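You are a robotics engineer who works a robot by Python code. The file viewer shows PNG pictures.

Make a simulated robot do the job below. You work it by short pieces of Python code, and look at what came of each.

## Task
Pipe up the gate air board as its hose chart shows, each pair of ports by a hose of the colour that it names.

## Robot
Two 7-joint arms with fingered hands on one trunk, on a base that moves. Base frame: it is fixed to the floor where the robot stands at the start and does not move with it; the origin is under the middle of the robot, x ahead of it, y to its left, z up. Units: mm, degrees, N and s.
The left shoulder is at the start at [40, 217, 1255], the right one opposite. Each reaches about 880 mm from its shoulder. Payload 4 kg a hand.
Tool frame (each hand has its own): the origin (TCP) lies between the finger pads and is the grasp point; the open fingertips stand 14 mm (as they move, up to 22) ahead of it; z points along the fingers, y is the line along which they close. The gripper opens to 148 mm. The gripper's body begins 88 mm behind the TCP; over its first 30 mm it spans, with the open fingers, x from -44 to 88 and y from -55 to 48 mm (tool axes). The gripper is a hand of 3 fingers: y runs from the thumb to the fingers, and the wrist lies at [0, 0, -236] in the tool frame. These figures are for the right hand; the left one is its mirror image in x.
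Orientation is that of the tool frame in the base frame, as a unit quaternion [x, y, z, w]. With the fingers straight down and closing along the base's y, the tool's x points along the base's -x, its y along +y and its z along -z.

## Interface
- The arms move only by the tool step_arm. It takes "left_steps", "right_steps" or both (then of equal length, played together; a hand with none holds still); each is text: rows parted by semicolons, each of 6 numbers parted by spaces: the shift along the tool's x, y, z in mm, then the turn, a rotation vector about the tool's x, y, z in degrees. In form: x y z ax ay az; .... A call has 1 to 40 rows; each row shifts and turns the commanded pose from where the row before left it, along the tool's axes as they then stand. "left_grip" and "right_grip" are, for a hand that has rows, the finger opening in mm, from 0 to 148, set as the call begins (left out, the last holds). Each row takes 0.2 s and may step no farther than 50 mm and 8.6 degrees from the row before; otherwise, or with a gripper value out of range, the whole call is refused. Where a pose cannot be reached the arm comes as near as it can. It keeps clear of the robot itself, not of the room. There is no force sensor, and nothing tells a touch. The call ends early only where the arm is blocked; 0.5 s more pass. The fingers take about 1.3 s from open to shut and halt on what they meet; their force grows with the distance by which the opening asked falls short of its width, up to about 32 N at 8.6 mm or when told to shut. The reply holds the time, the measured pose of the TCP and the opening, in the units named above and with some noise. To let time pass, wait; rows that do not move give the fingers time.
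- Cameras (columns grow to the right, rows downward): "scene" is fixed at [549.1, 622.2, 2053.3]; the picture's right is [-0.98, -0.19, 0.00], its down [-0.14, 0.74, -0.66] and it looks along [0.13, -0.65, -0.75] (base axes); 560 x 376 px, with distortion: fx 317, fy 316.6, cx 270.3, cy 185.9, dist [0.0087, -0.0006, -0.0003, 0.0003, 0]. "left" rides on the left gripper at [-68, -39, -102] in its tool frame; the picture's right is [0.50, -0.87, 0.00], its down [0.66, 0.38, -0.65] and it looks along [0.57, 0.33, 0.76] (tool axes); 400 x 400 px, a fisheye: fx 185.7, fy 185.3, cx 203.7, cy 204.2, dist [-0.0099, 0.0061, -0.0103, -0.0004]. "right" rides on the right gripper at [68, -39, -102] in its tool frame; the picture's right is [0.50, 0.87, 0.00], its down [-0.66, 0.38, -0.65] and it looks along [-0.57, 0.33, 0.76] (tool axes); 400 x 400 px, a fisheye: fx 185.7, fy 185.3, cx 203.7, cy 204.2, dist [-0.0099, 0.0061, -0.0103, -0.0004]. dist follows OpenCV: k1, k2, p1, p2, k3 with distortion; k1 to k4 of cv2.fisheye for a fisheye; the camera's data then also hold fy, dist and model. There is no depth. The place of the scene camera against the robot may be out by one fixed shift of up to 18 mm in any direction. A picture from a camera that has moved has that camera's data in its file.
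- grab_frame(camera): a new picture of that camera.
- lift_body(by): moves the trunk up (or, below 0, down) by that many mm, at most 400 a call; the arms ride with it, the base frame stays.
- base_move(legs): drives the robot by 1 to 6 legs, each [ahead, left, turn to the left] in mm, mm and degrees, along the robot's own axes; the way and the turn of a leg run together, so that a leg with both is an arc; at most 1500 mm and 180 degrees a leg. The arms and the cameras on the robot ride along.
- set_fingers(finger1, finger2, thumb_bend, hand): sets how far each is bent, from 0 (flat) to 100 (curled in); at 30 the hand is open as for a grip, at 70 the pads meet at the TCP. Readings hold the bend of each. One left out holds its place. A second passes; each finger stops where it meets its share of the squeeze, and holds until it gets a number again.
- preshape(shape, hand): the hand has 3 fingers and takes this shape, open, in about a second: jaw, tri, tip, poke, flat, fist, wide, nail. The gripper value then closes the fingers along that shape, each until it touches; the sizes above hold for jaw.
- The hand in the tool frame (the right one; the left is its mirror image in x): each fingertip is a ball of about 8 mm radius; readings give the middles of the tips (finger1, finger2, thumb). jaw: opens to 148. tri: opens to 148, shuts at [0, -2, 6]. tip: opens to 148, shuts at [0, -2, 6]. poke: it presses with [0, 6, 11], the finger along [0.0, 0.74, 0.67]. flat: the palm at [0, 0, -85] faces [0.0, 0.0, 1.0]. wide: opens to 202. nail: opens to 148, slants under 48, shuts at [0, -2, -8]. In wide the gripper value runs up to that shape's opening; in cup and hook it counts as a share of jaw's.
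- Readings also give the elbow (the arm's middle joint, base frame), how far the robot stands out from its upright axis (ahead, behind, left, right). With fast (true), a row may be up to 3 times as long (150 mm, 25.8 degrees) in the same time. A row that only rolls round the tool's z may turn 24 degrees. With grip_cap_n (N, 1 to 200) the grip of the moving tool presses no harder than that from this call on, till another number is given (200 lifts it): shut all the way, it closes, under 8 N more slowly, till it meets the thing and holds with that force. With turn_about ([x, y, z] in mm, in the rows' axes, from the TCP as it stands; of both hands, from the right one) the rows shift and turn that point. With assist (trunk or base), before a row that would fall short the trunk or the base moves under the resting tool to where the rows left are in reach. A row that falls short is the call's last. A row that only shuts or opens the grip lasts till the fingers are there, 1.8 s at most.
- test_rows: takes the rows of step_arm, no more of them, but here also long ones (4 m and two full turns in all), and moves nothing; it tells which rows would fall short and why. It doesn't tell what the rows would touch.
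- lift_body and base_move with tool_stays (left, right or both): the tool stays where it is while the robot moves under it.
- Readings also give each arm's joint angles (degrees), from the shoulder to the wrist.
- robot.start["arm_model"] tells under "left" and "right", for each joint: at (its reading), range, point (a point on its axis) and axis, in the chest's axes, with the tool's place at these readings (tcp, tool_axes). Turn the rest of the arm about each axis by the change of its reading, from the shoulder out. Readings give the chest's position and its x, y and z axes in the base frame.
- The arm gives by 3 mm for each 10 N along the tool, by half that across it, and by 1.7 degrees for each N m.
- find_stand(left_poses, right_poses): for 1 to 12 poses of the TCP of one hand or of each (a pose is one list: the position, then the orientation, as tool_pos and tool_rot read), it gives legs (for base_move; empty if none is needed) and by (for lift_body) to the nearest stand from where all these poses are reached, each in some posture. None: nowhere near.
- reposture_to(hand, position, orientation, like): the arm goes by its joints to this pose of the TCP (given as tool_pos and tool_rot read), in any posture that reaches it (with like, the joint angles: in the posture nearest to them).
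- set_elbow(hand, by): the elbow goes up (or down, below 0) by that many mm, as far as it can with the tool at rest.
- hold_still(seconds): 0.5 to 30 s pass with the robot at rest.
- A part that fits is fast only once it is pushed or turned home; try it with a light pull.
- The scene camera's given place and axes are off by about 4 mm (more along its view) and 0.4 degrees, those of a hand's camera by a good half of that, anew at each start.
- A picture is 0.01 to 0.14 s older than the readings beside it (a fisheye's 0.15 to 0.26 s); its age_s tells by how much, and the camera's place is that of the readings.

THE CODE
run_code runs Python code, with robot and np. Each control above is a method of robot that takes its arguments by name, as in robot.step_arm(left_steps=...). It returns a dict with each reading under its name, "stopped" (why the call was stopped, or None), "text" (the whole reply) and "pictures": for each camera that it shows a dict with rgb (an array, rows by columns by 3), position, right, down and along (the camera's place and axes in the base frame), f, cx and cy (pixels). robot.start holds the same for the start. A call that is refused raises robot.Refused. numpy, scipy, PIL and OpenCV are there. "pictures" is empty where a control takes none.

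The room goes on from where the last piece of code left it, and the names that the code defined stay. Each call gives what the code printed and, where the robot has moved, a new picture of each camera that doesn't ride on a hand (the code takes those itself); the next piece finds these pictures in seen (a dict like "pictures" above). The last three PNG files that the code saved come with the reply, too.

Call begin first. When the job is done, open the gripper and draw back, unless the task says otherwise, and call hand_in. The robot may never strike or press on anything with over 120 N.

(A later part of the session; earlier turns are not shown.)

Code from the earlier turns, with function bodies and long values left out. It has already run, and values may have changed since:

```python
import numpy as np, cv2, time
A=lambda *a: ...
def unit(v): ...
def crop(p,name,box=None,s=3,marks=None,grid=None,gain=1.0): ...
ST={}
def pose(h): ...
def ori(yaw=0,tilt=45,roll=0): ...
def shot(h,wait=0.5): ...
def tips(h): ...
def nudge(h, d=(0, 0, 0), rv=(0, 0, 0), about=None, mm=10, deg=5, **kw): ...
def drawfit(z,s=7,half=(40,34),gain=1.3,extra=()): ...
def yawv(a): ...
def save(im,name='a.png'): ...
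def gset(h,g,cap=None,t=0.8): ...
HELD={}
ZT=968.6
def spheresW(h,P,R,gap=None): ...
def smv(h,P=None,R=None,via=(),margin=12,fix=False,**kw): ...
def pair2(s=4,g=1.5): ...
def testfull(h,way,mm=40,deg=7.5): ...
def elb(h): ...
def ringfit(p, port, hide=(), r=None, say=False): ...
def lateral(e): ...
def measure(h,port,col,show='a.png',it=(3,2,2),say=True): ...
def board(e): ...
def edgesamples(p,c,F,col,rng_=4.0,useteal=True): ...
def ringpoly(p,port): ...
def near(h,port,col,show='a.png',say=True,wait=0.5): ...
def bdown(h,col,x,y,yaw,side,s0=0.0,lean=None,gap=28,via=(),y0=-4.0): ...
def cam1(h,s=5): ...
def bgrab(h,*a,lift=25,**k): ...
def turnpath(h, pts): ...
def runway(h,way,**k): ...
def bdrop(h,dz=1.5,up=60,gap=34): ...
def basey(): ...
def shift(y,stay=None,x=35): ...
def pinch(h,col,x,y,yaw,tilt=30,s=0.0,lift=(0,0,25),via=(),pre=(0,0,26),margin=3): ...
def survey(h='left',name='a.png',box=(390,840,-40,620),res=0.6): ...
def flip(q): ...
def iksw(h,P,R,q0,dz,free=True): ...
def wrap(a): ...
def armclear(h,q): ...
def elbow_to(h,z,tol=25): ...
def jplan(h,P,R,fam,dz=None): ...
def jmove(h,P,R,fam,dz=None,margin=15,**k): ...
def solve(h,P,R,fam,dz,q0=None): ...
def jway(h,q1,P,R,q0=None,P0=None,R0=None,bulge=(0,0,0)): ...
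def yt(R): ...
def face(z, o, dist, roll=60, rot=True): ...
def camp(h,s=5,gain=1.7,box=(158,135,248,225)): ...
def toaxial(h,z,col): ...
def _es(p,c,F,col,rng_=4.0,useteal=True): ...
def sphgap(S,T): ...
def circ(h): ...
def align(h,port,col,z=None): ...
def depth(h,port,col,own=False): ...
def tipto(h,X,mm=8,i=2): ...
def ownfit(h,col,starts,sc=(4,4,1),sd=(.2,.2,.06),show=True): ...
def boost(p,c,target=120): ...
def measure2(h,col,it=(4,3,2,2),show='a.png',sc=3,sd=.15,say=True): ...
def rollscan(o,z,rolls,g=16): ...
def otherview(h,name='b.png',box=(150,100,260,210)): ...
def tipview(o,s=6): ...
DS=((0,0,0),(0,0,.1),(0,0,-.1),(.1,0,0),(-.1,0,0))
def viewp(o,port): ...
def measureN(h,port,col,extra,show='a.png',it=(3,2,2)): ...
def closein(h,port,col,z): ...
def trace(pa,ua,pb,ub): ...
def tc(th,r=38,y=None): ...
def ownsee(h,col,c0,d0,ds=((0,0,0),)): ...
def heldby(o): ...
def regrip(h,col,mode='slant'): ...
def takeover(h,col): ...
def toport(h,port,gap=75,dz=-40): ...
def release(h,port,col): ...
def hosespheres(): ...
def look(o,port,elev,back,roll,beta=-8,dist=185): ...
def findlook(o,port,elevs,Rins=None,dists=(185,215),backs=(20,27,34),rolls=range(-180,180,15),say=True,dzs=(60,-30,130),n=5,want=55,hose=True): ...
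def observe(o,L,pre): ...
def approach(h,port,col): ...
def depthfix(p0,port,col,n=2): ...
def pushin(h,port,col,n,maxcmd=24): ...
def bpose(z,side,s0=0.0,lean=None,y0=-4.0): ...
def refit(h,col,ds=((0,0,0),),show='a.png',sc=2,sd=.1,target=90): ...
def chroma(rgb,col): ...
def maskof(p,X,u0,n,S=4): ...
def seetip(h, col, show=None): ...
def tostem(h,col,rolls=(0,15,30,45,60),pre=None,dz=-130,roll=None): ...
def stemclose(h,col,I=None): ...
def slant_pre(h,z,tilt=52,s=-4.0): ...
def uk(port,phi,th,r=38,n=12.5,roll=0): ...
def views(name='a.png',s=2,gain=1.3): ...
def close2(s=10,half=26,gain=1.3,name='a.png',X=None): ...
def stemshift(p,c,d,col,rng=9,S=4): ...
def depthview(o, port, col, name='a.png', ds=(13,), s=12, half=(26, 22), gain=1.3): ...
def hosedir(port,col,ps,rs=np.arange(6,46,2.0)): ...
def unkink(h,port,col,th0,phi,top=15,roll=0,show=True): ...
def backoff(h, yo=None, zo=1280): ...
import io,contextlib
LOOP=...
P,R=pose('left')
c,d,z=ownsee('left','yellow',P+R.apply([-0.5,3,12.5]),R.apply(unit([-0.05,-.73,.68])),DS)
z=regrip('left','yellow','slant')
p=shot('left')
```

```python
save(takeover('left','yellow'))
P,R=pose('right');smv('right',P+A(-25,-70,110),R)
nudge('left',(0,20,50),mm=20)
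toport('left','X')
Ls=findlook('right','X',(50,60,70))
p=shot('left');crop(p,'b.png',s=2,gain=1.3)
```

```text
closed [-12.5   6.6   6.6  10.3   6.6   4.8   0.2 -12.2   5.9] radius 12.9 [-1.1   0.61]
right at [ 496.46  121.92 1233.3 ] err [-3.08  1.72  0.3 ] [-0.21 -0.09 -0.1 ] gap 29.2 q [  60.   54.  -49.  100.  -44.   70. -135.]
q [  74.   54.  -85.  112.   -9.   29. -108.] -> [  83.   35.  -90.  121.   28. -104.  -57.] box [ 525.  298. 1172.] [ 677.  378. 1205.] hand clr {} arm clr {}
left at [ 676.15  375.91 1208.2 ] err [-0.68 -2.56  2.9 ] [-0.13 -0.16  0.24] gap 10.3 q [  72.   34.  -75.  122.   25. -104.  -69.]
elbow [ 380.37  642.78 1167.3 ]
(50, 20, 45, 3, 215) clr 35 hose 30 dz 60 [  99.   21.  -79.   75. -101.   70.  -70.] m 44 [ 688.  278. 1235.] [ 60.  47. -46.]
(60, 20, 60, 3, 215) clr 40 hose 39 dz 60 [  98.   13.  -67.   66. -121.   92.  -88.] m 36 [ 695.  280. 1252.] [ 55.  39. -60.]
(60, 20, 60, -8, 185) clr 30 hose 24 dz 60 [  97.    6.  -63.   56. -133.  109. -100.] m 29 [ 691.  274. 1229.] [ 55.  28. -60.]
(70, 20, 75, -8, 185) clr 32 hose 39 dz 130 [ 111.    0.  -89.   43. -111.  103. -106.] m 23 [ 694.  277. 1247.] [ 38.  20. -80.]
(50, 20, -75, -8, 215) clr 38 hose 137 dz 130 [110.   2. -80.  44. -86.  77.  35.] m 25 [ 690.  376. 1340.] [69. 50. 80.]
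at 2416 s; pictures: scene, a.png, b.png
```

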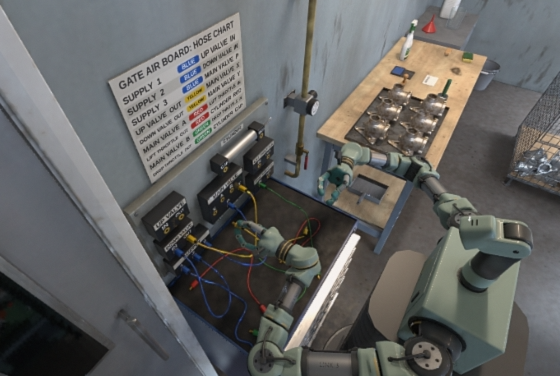

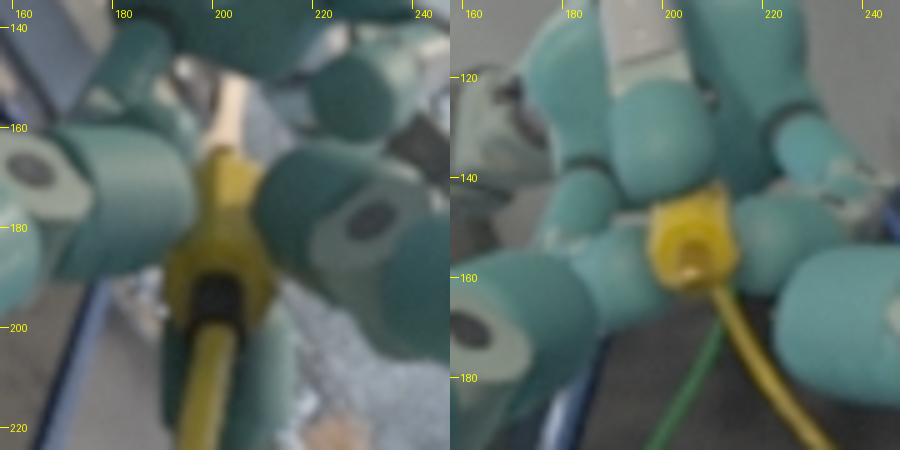

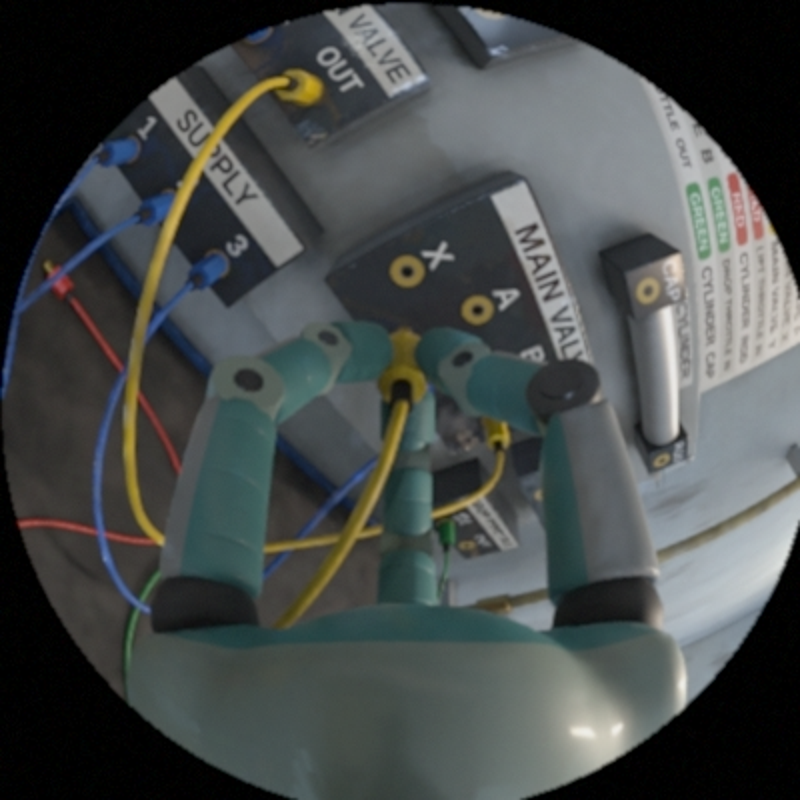

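```python
gset('right',19,t=0.5)
observe('right',Ls[1],A(610,230,1285))
z=approach('left','X','yellow')
n=closein('left','X','yellow',z)
```

```text
q [  61.   55.  -51.  100.  -43.   70. -135.] -> [  98.   25.  -60.   90. -123.  103.  -79.] box [ 510.  133. 1239.] [ 610.  230. 1285.] hand clr {} arm clr {}
right at [ 612.4   230.42 1283.7 ] err [ 2.4   0.42 -1.3 ] [-0.08  0.2  -0.19] gap 19.2 q [ 113.   29.  -85.   91. -100.   80.  -71.]
elbow [ 387.34 -117.69 1386.4 ]
right at [ 691.7   279.38 1251.7 ] err [-3.12 -0.22  0.05] [-0.26 -0.17  0.03] gap 19.2 q [108.  16. -86.  68. -99.  77. -82.]
left at [ 718.25  378.03 1204.9 ] err [-0.59 -1.02 -0.4 ] [ 0.26  0.16 -0.35] gap 10.4 q [ 75.  33. -77. 113.  22. -94. -72.]
tip-port [-32.88  -0.44  -2.34] d [ 1.    0.01 -0.01] [(30, 8), (16, 23)] rms 0.71 ring 72 71 held tip [-0.58  0.44 33.94] [-0.   -0.03  1.  ] px [202.18 166.46]
tip-port [-31.62  -0.18  -1.03] d [ 1.    0.01 -0.01] [(28, 8), (15, 23)] rms 0.73 ring 72 72 held tip [-0.61  0.61 34.  ] [-0.   -0.03  1.  ] px [201.98 166.48]
near [-10.31   0.54   0.13] own [-10.85   0.66   0.18] ringn 45 71 [(14, 21)] miss [0.2, 0.1] tcp [-45.02   0.65   2.3 ]
near [-9.39  0.52  0.04] own [-8.65  0.2  -0.18] ringn 45 63 [(13, 20)] miss [0.1, 0.0] tcp [-42.63  -0.41   1.3 ]
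near [-9.36  0.4  -0.25] own [-8.61  0.1  -0.44] ringn 45 64 [(13, 20)] miss [0.1, 0.1] tcp [-42.68  -0.54   1.1 ]
near [-0.6  -0.58  0.64] own [-0.45 -0.91  0.35] ringn 32 39 [(12, 2)] miss [0.4, 0.3] tcp [-36.    -1.78   2.3 ]
near [-3.5  -0.11  0.18] own [-3.26 -0.51 -0.17] ringn 42 52 [(13, 7)] miss [0.4, 0.3] tcp [-37.74  -0.45   2.8 ]
at 2432 s; pictures: scene, c.png, a.png
```

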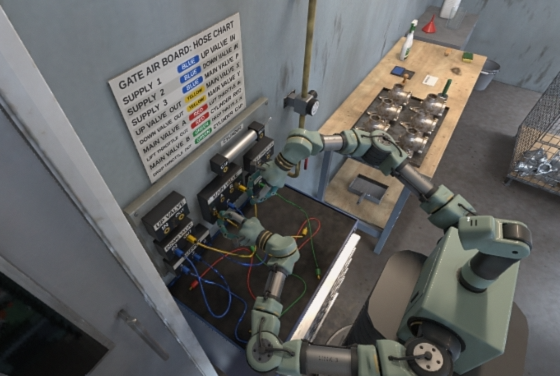

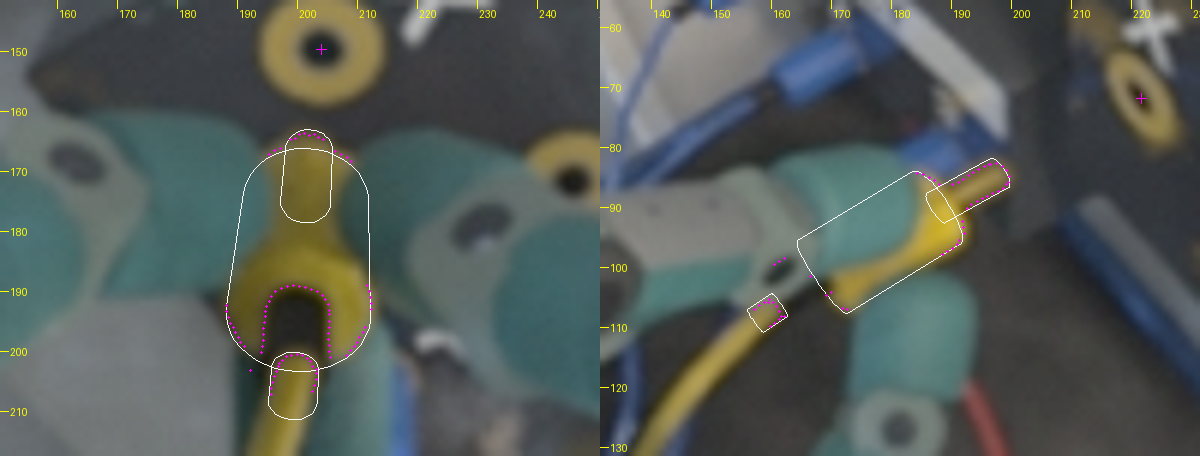

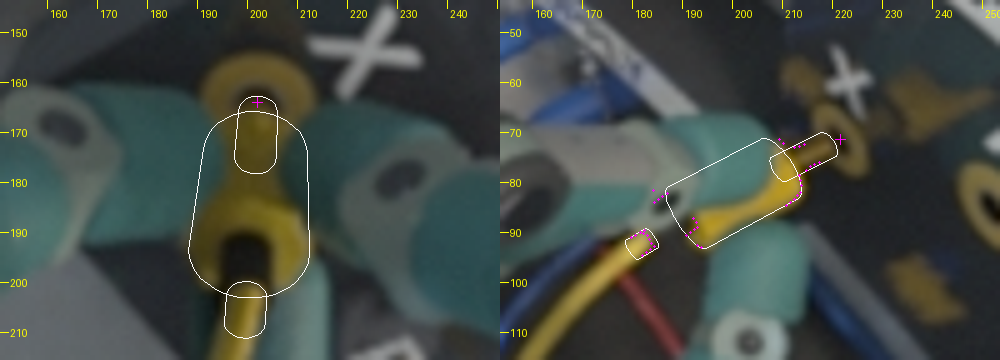

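```python
ok=pushin('left','X','yellow',n)
if ok:
    release('left','X','yellow')
    d1,i1=depthview('right','X','yellow',None);d2,i2=depthview('right','P','blue',None)
    save(np.hstack([i1,i2]),'b.png')
    pr,pl=views('c.png')
```

```text
cmd 3.6 seen [3.43 0.34 0.33] own 3.7
  cmd 6.6 seen [5.07 0.47 0.55] own 6.4
  cmd 9.6 seen [5.99 1.03 1.04] own 7.1
  cmd 12.6 seen [7.07 0.95 1.38] own 8.4
  cmd 15.6 seen [10.95 -1.43  0.45] own 9.9
  cmd 17.6 seen [12.03 -2.14 -0.16] own 11.3
  cmd 19.6 seen [13.71 -2.23 -0.3 ] own 15.0
  cmd 10.7 seen [13.38 -1.81 -1.33] own 13.3
  cmd 20.6 seen [13.84 -1.93 -0.86] own 14.2
HELD THE PULL
seated X depth/lateral [12.1   0.31  1.98] [1.   0.02 0.02] [(51, 3), (55, 4)] rms 0.61 single view 12.9
X depth [13.08  0.62  0.18] n 53 regs 4
P depth [13.64 -0.19 -0.19] n 34 regs 4
at 2459 s; pictures: scene, a.png, b.png, c.png
```

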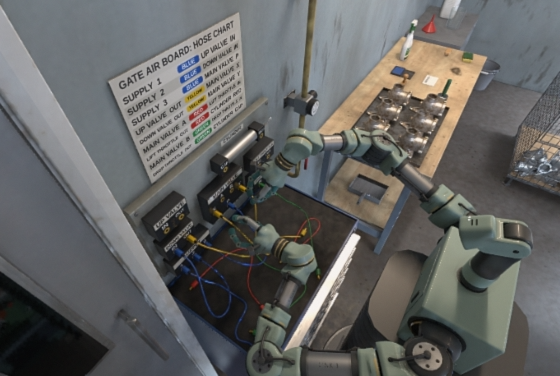

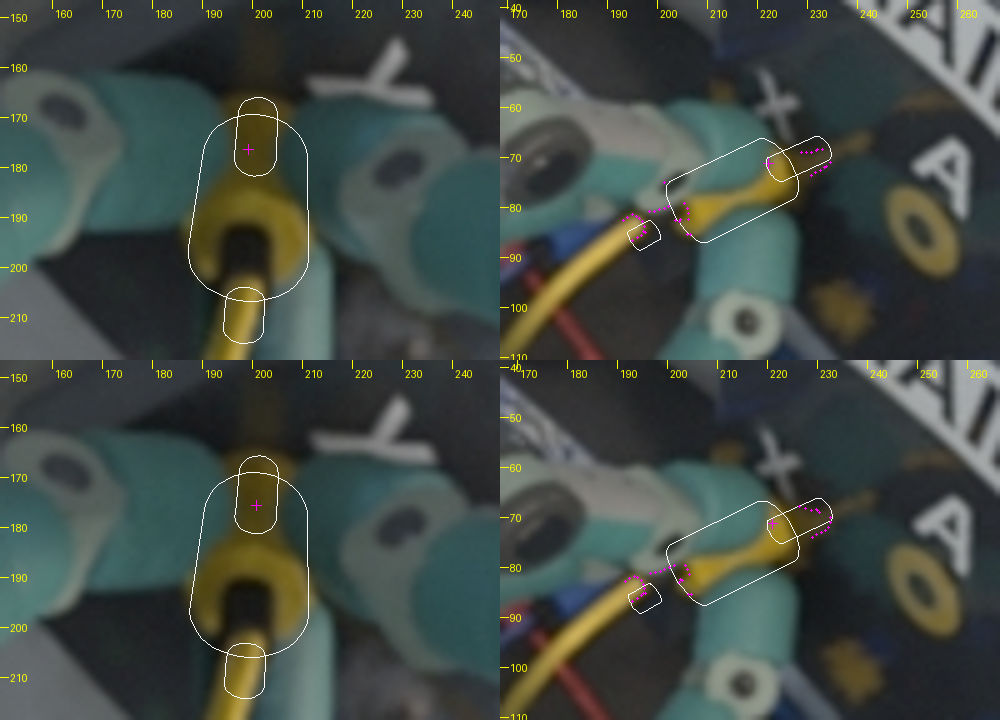

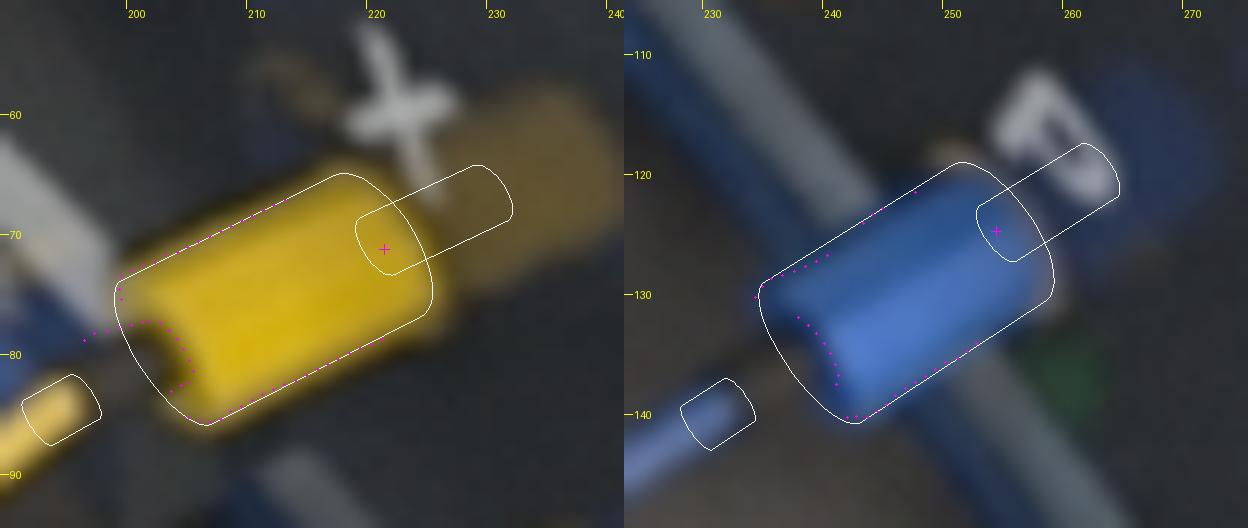

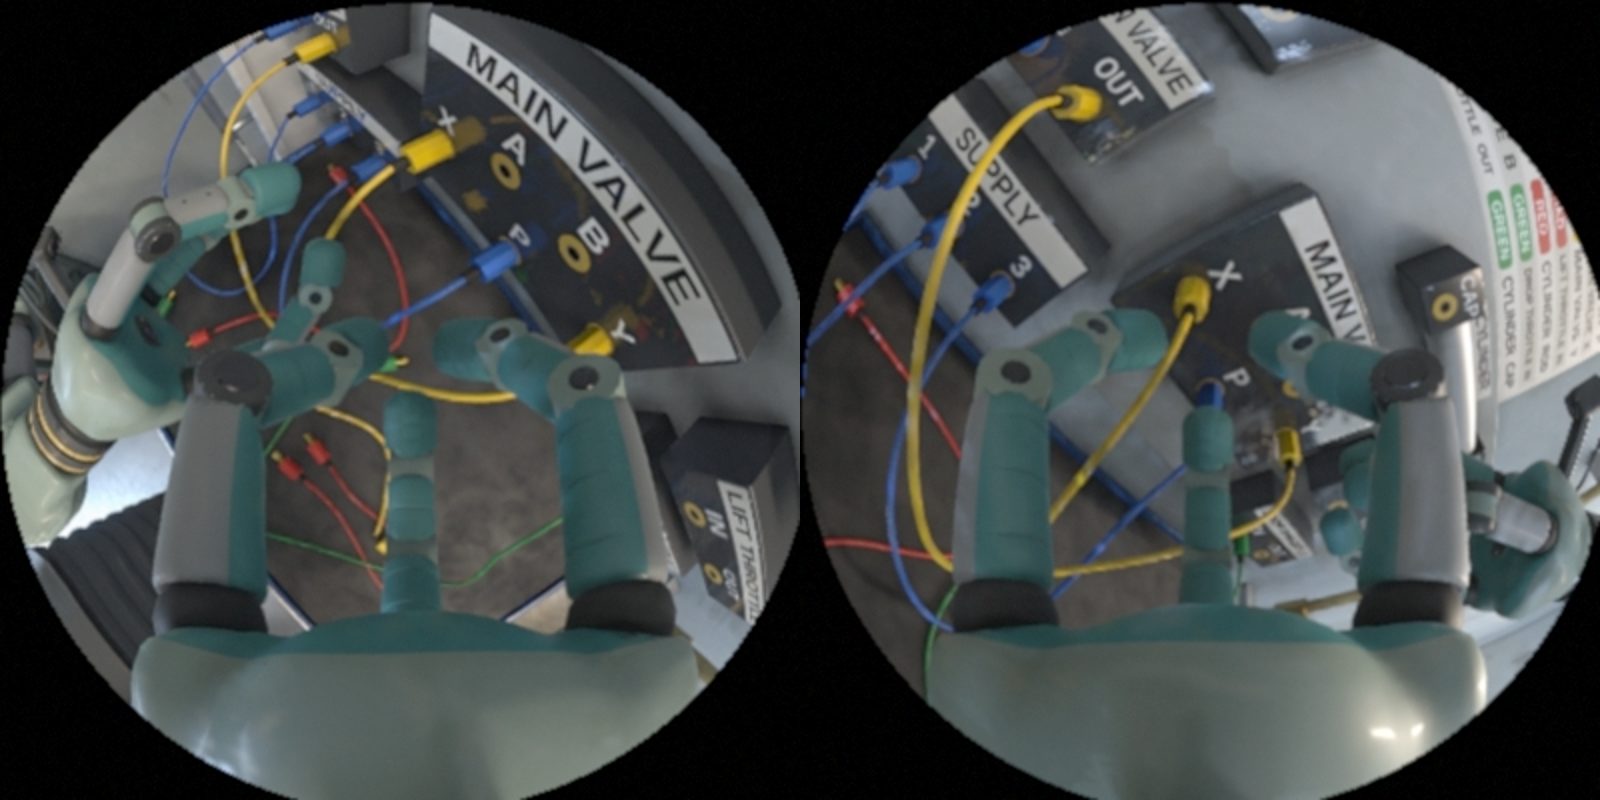

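```python
backoff('left')
shift(150)
gset('left',148,t=0.6)
print(pose('right')[0],pose('left')[0])
survey('left')
pr,pl=views('b.png')
```

```text
right at [ 545.27   92.53 1280.1 ] err [ 5.27 -1.73  0.1 ] [ 0.27 -0.03  0.05] gap 19.2
right at [ 545.27   92.53 1280.1 ] err [ 5.27 -1.73  0.1 ] [ 0.27 -0.03  0.05] gap 19.2 q [114.  52. -83. 108. -96.  85. -78.]
q [  74.   35.  -70.  130.   35. -114.  -69.] -> [  82.   39.  -39.  107. -131.  126.  -39.] box [ 540.  383. 1245.] [ 638.  394. 1245.] hand clr {} arm clr {}
left at [ 540.49  391.08 1245.9 ] err [ 0.49 -3.18  1.2 ] [-0.1  -0.01  0.26] gap 41.6 q [ 136.   47. -120.  108.  -71.   61.  -27.]
elbow [ 274.41  710.59 1438.6 ]
base [ 32.9 151.9   0. ] -23.1
[ 539.63    0.71 1279.8 ] [ 537.06  297.93 1245.1 ]
at 2474 s; pictures: scene, a.png, b.png
```

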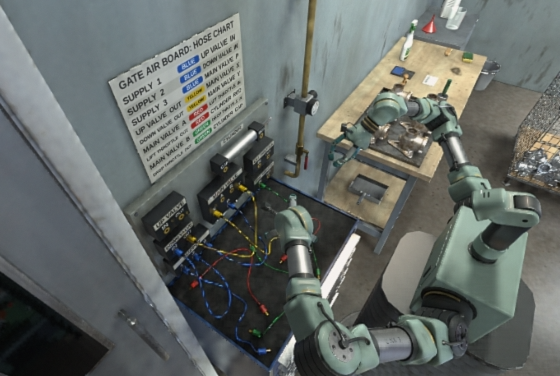

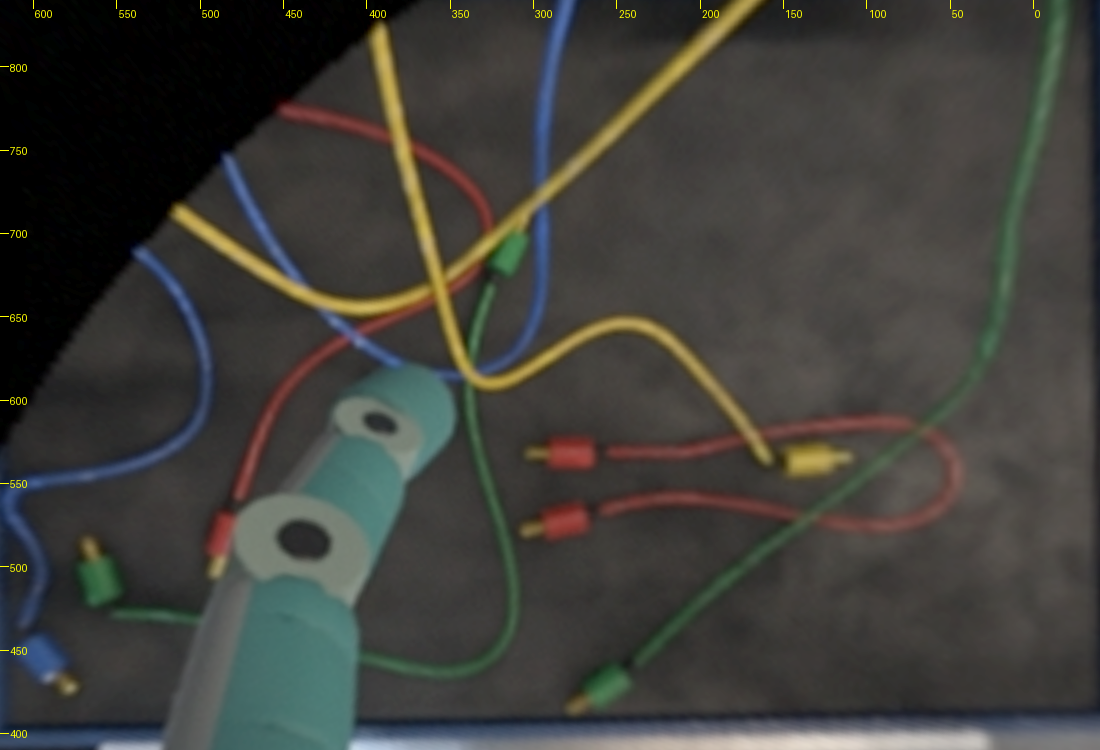

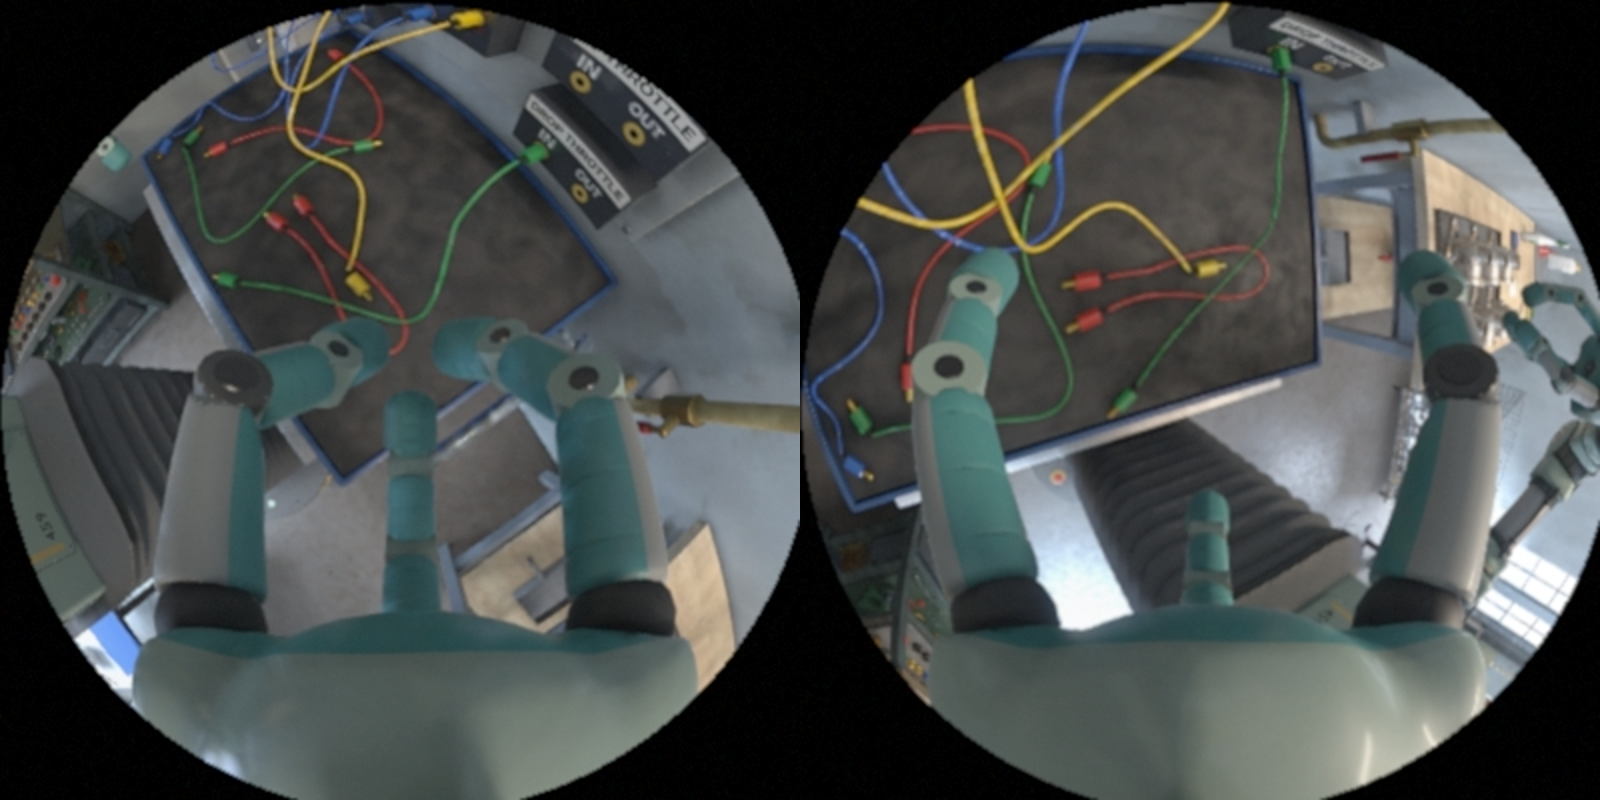

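```python
def tr3(pr,ua,pl,ub):
    with contextlib.redirect_stdout(io.StringIO()): r=trace(pr,np.array(ua)/2-0.25,pl,(np.array(ub)-[800,0])/2-0.25)
    return r
r=tr3(pr,[(352,265),(362,215),(358,180),(335,162),(305,150),(290,128),(294,95),(310,50)],pl,[(1188,268),(1160,232),(1140,212),(1115,205),(1095,211),(1075,225),(1055,242),(1035,250),(1018,238),(1005,205),(985,150),(968,82)])
print(r.round())
HX=np.c_[r,np.full(len(r),4)]
for t,b in((50,0),(46,0),(46,8),(43,8)):
    OPT['sbias']=b;P,R=slant_pre('left',dict(c=A(565,134,ZT),d=yawv(-88)),t,-4);print(t,b,sphgap(spheresW('left',P,R,28),HX[1:]),sphgap(spheresW('left',P,R,28),LOOP))
OPT['sbias']=0
```

```text
[[ 573.  166.  966.]
 [ 640.  265.  872.]
 [ 682.  350.  835.]
 [ 629.  281. 1016.]
 [ 608.  316. 1028.]
 [ 604.  324. 1072.]
 [ 613.  290. 1148.]
 [ 668.  366. 1140.]]
50 0 8.779488685269797 39.810317655128955
46 0 1.7474750022796783 47.42962844164117
46 8 23.99359573730915 69.7075168167445
43 8 21.138155863350093 72.26008817151683
at 2474 s; pictures: none, as the robot has not moved
```

```python
OPT['sbias']=5;OPT['nohose']=True
gset('left',44,cap=12,t=0.5)
P,R=slant_pre('left',dict(c=A(565,134,ZT),d=yawv(-88)),48,-4)
jmove('left',P+A(-35,-10,80),R,1,-30)
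elbow_to('left',1220)
z=pinch('left','yellow',565,134,-88,tilt=48,s=-4,lift=(-4,0,25))
OPT['sbias']=0
```

```text
q [ 136.   47. -120.  107.  -71.   61.  -27.] -> [ 85.  35. -90. 106. -94.  49. -31.] box [ 530.  127. 1059.] [ 536.  270. 1214.] hand clr {} arm clr {}
left at [ 531.96  128.49 1060.2 ] err [2.03 1.05 1.11] [-0.06  0.03  0.29] gap 43.8 q [ 101.   32. -113.  106.  -72.   29.  -34.]
elbow [ 391.67  545.51 1310.  ]
left at [ 565.09  139.28 1002.5 ] err [ 0.17  1.84 -2.59] [0.04 0.23 0.1 ] gap 43.7 q [ 77.  33. -88.  96. -92.  49. -44.]
plug [566.08 139.6  968.45] yaw -87.5 [(54, 25)] rms 0.59
down [-1.02 -0.67  1.56] [-14.8   7.8   5.4  16.1   9.7   6.6  -0.4 -19.9   6. ]
closed [-13.1   4.1   5.5  14.7   6.9   5.7   0.   -7.8   5.1] [67.0, 66.0, 69.0]
held [-13.2   4.3   6.4  14.3   6.3   6.1  -0.2  -6.3   4.9] [-0.35  6.34  8.89] [ 0.08 -0.64  0.76]
at 2504 s; pictures: scene, a.png
```

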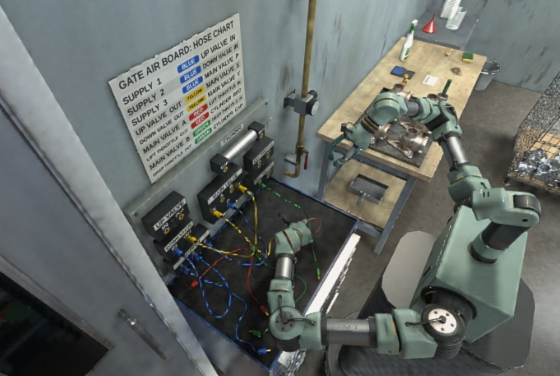

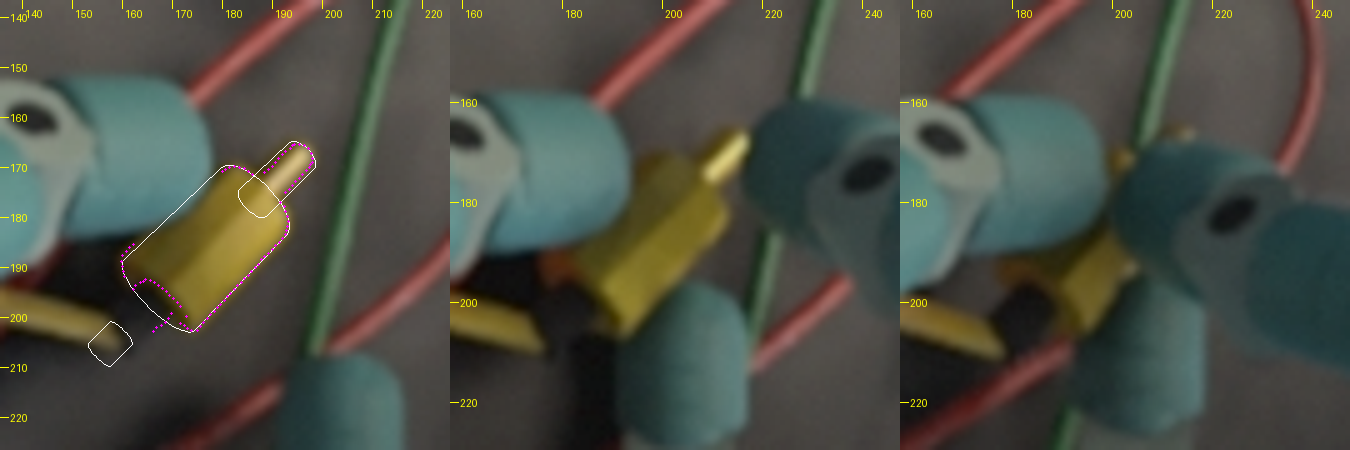

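```python
smv('left',A(540,160,1050),ori(-85,50),mm=15)
P,R=pose('left');print(tips('left').ravel())
c,d,z=ownsee('left','yellow',P+R.apply([0.5,7,11]),R.apply(unit([0.03,-.6,.8])),DS);I=[drawfit(z,6)]
smv('left',A(510,270,1150),ori(-88,52),mm=20)
P,R=pose('right');smv('right',A(490,-10,1280),R)
shift(250,stay='left')
elbow_to('left',1230)
pr,pl=views('b.png')
P,R=pose('left');print(P,tips('left').ravel())
c,d,z=ownsee('left','yellow',P+R.apply(HELD['c']),R.apply(HELD['d']),DS)
save(np.hstack(I+[drawfit(z,6)]));print(d)
```

```text
left at [ 537.93  159.37 1049.7 ] err [-2.07 -0.63 -0.3 ] [-0.28 -0.41  0.16] gap 2.6 q [ 79.  39. -84. 104. -90.  52. -44.]
[-13.2   4.3   6.4  14.3   6.3   6.1  -0.2  -6.3   4.9]
own view: plug at [ 1.79  7.67 11.07] [ 0.02 -0.64  0.76] moved [-0.39 -0.13  0.3 ] size says 0.8 farther [(23, 15)] rms 0.48
left at [ 512.14  273.37 1148.3 ] err [ 2.14  3.37 -1.7 ] [0.14 0.4  0.21] gap 2.4 q [ 86.  55. -77. 106. -76.  70. -62.]
right at [ 490.63   -7.88 1280.3 ] err [0.63 2.12 0.3 ] [ 0.04 -0.1  -0.02] gap 19.2 q [116.  57. -80. 118. -95.  86. -73.]
base [ 36.66 253.15   0.  ] -23.3
[ 513.63  272.92 1149.2 ] [-13.2   4.3   6.4  14.3   6.3   6.1  -0.2  -6.3   4.9]
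own view: plug at [ 1.99  8.43 11.63] [ 0.   -0.64  0.77] moved [ 0.74  0.42 -0.71] size says 2.3 farther [(19, 16)] rms 0.39
[ 0.04 -1.    0.03]
at 2513 s; pictures: scene, b.png, a.png
```

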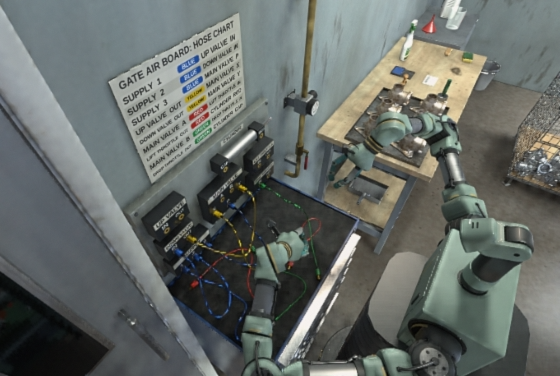

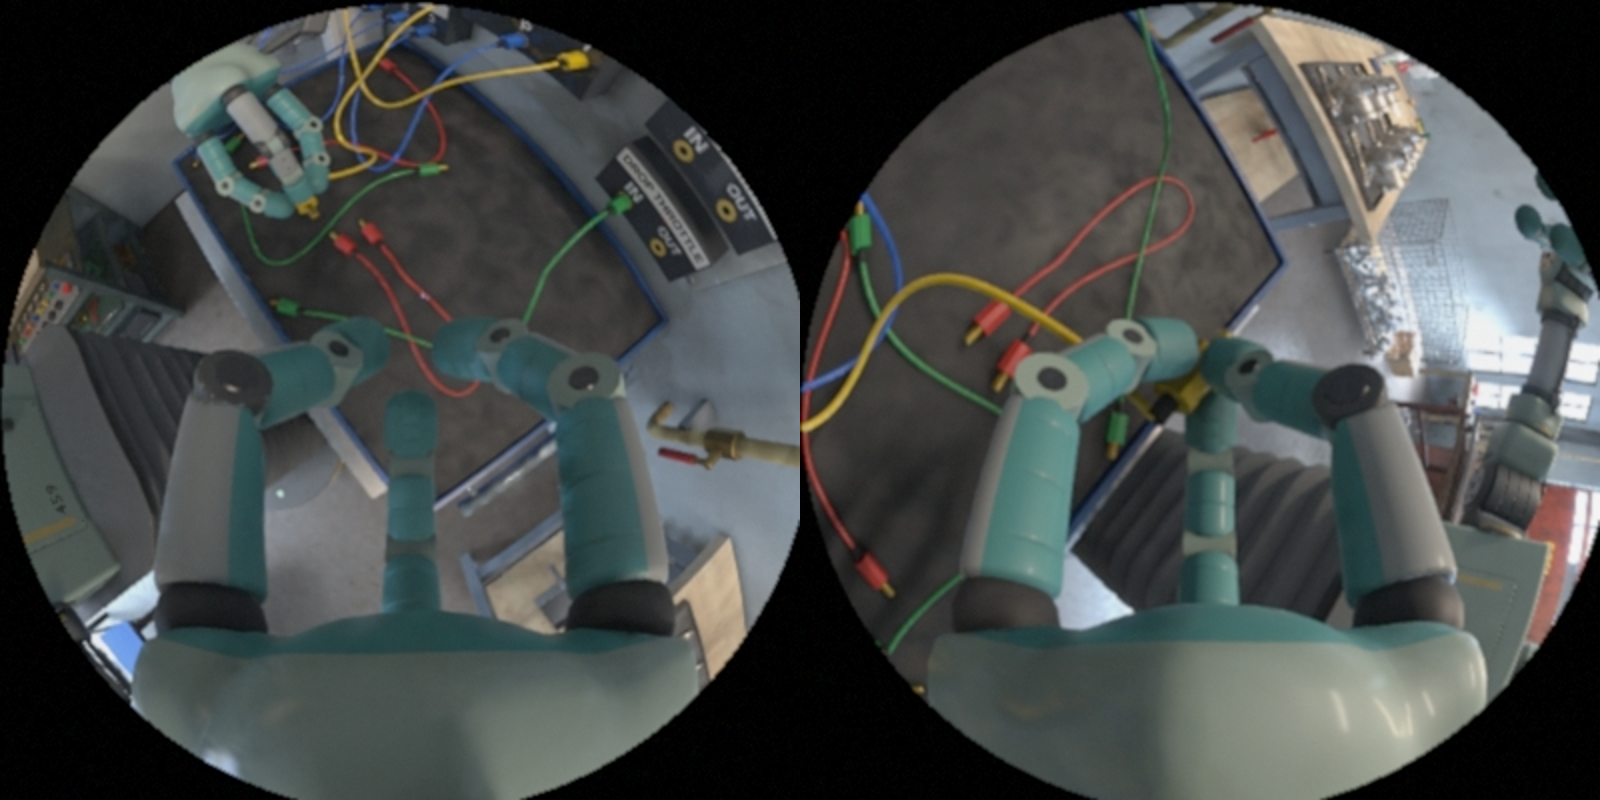

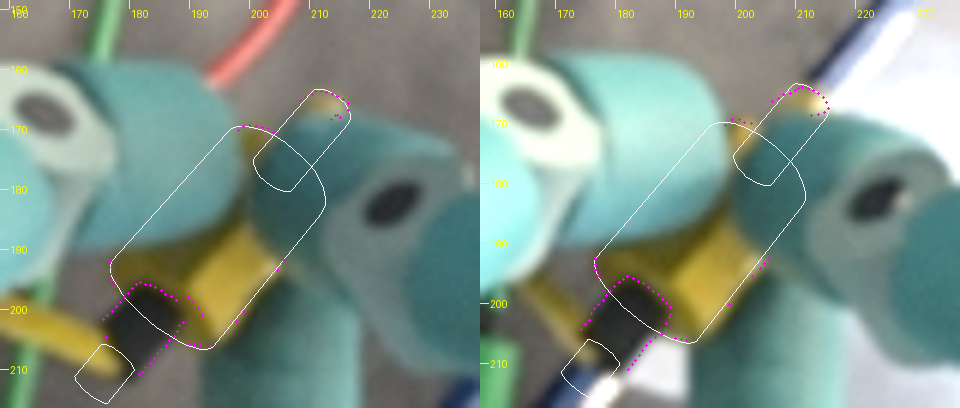

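```python
HELD['c']=A(1.2,7.7,11.0)
tostem('left','yellow',pre=A(485,basey()-160,1220))
```

```text
in hand [ 2.3   8.44 11.83] [ 0.01 -0.63  0.78] [(16, 15)] world d [ 0.02 -1.    0.02]
rolls {0: -0.7, 15: 0.5, 30: 2.7, 45: 5.6, 60: 5.7} -> -30
right at [ 484.46   92.9  1218.7 ] err [-0.54 -0.02 -1.3 ] [ 0.07 -0.07 -0.13] gap 19.2 q [ 109.   60.  -81.  126. -100.   79.  -67.]
q [ 109.   60.  -81.  126. -100.   79.  -67.] -> [  53.   53.  -56.  103.  -43.   58. -125.] box [ 487.  104. 1147.] [ 500.  159. 1207.] hand clr {} arm clr {}
right at [ 499.96  157.28 1147.7 ] err [ 0.12 -1.53  0.29] [ 0.02  0.08 -0.01] gap 19.2 q [  56.   54.  -60.  104.  -39.   56. -127.]
elbow [ 279.44 -246.36 1139.8 ]
right at [ 513.13  199.76 1137.2 ] err [-0.82  0.96  0.48] [-0.06  0.34  0.08] gap 19.2 q [  57.   48.  -62.  102.  -42.   52. -124.]
tip in other [ 0.36 -0.86 43.78] shifts [-0. -0.] [-0.5   0.25] scores 0.09 0.54 off [-0.5   0.12]
tip in other [-0.87  0.01 22.33] shifts [ 0. -0.] [-1.5  1. ] scores 0.12 0.58 off [-1.48  0.48]
tip in other [ 1.21 -0.57  6.87] shifts [ 0. -0.] [-0.75  0.5 ] scores 0.10 0.61 off [-0.74  0.24]
tip in other [-1.21  0.62  1.22] shifts [ 0. -0.] [-0.25  0.  ] scores 0.10 0.61 off [-0.25 -0.  ]
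stem grip [ 6.9  5.4  4.6 -7.7  4.7  4.8  0.1 -6.8  5.3] radius 8.2 e [ 0.15 -0.   -0.09]
at 2527 s; pictures: scene, a.png
```

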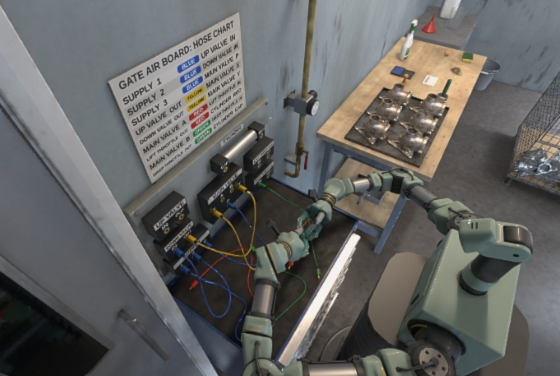

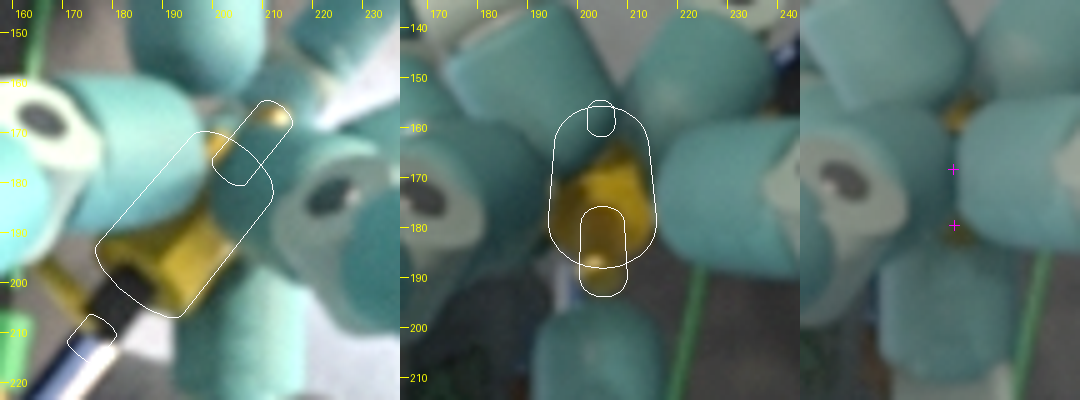

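```python
print(ST['right_bend'],ST['right_finger_gap'],tips('right').ravel())
pr,pl=close2(s=11,half=28,gain=1.8)
print(ST['right_bend'],ST['right_finger_gap'],tips('right').ravel())
```

```text
[70.0, 69.0, 69.0] 3.6 [ 6.9  5.4  4.6 -7.7  4.7  4.8  0.1 -6.8  5.3]
[70.0, 69.0, 69.0] 3.6 [ 6.9  5.4  4.6 -7.7  4.7  4.8  0.1 -6.8  5.3]
at 2528 s; pictures: scene, a.png
```

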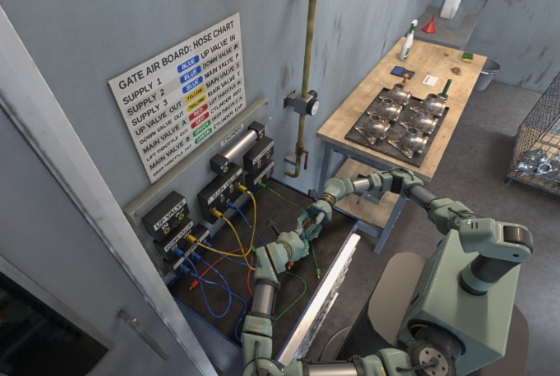

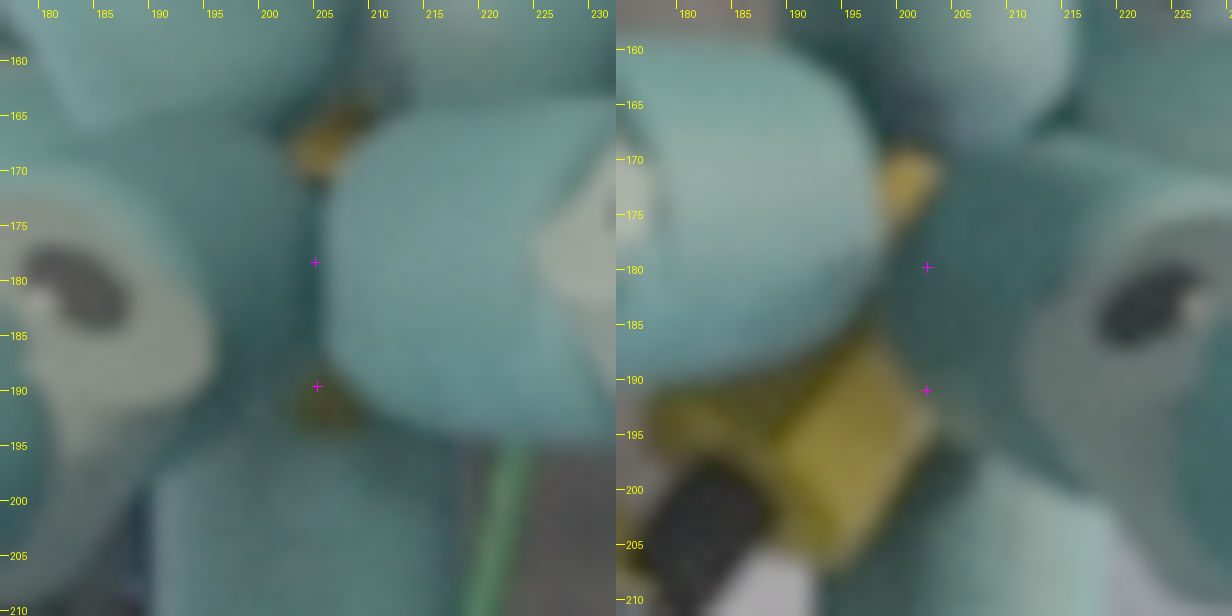

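```python
z=regrip('left','yellow','slant')
p=shot('left');crop(p,'b.png',(90,100,310,320),s=3,gain=1.3)
```

```text
own view: plug at [ 1.71  8.1  12.39] [-0.04 -0.64  0.77] moved [ 0.15  0.09 -0.15] size says -1.5 farther [(74, 0)] rms 0.39
left at [ 513.36  278.36 1142.  ] err [ 0.98 -1.67 -0.31] [-0.01 -0.03  0.27] gap 22.1 q [ 62.  44. -55. 110. -82.  58. -53.]
left at [ 511.71  285.49 1133.4 ] err [-0.16  1.83 -1.67] [-0.07  0.13 -0.09] gap 34.2 q [ 41.  40. -40. 107. -65.  52. -76.]
own view: plug at [ 0.63 -1.44 17.54] [0.04 0.02 1.  ] moved [-1.72  0.11  2.43] size says 1.7 farther [(34, 5)] rms 0.53
own view: plug at [1.92 0.51 9.63] [ 0.02 -0.    1.  ] moved [ 1.4  -0.25 -1.55] size says 0.2 farther [(41, 2)] rms 0.47
own view: plug at [-0.47 -0.09  8.24] [ 0.01 -0.01  1.  ] moved [-0.2   0.12 -0.07] size says 2.3 farther [(42, 6)] rms 0.41
at 2539 s; pictures: scene, a.png, b.png
```

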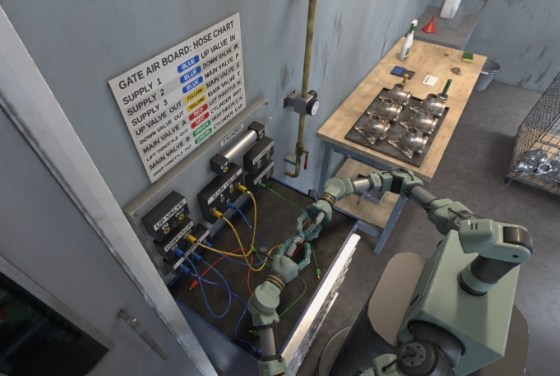

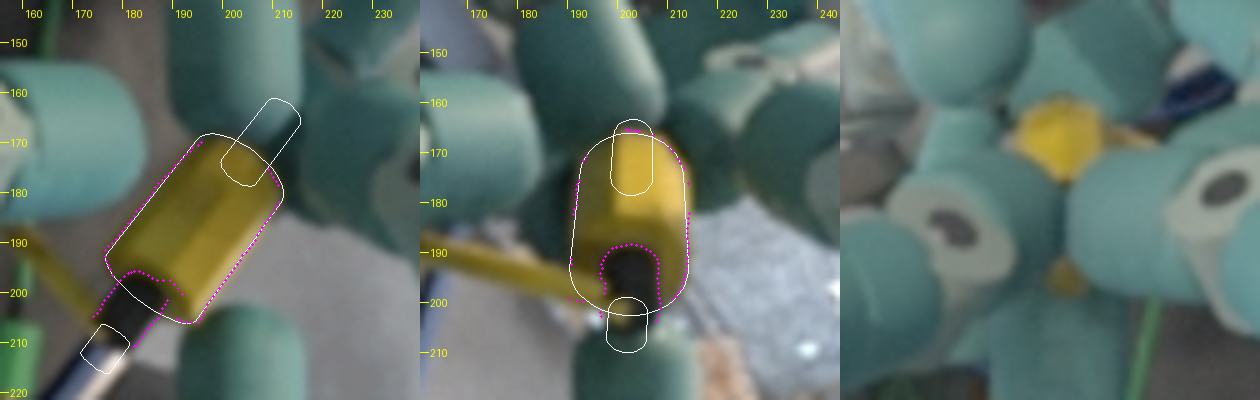

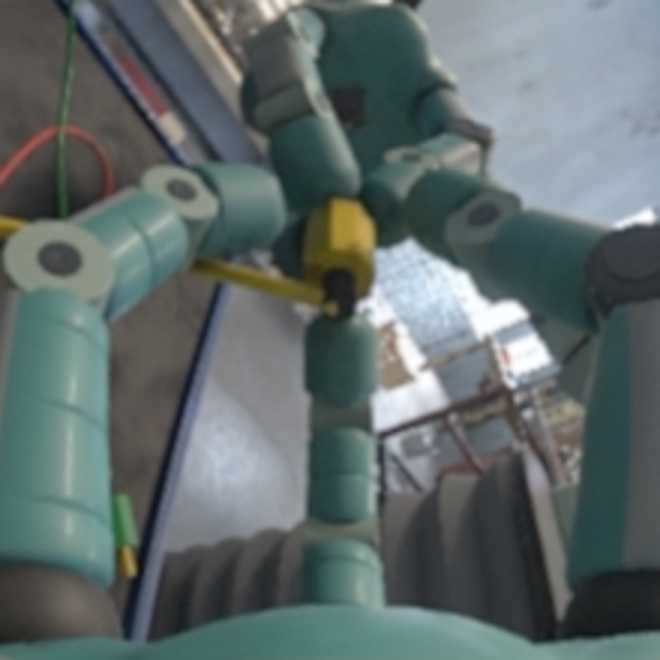

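```python
save(takeover('left','yellow'))
P,R=pose('right');smv('right',P+A(-15,-70,130),R)
nudge('left',(0,0,70),mm=20)
shift(390)
toport('left','UO',dz=0)
Ls=findlook('right','UO',(40,50,60,70))
p=shot('left');crop(p,'b.png',s=2,gain=1.3)
```

```text
closed [-10.9   7.    5.5  10.6   6.1   5.    0.5 -13.6   5.3] radius 13.0 [-0.45 -0.67]
right at [ 499.94  126.24 1268.4 ] err [ 2.01 -1.47 -2.1 ] [0. 0. 0.] gap 30.3 q [  70.   59.  -58.  104.  -38.   60. -114.]
base [ 34.14 387.94   0.  ] -23.0
q [ 75.  51. -78. 110. -21.  33. -94.] -> [  88.   31.  -72.  119.   44. -109.  -70.] box [ 521.  418. 1214.] [ 675.  502. 1325.] hand clr {} arm clr {}
left at [ 672.79  502.28 1326.2 ] err [-2.12 -0.11  1.01] [ 0.2  -0.09 -0.1 ] gap 12.9 q [  99.   33.  -84.  120.   48. -108.  -61.]
elbow [ 391.68  773.51 1301.5 ]
(50, 20, 60, -8, 185) clr 37 hose 104 dz 130 [ 109.    6.  -64.   38. -119.  108. -118.] m 29 [ 700.  388. 1330.] [ 61.  36. -60.]
(50, 20, 45, 3, 215) clr 35 hose 132 dz 130 [ 110.   15.  -73.   57. -100.   87.  -84.] m 38 [ 686.  402. 1355.] [ 60.  47. -46.]
(50, 20, 60, 3, 215) clr 47 hose 123 dz 130 [ 110.   14.  -73.   50.  -98.   89. -106.] m 37 [ 702.  391. 1353.] [ 61.  47. -60.]
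(50, 20, 75, 3, 215) clr 44 hose 121 dz 130 [ 109.   10.  -68.   39. -103.   94. -130.] m 33 [ 720.  384. 1355.] [ 62.  47. -74.]
(60, 20, 60, 3, 215) clr 40 hose 146 dz 130 [ 108.    2.  -45.   40. -144.  117. -113.] m 20 [ 693.  404. 1372.] [ 55.  39. -60.]
at 2558 s; pictures: scene, a.png, b.png
```

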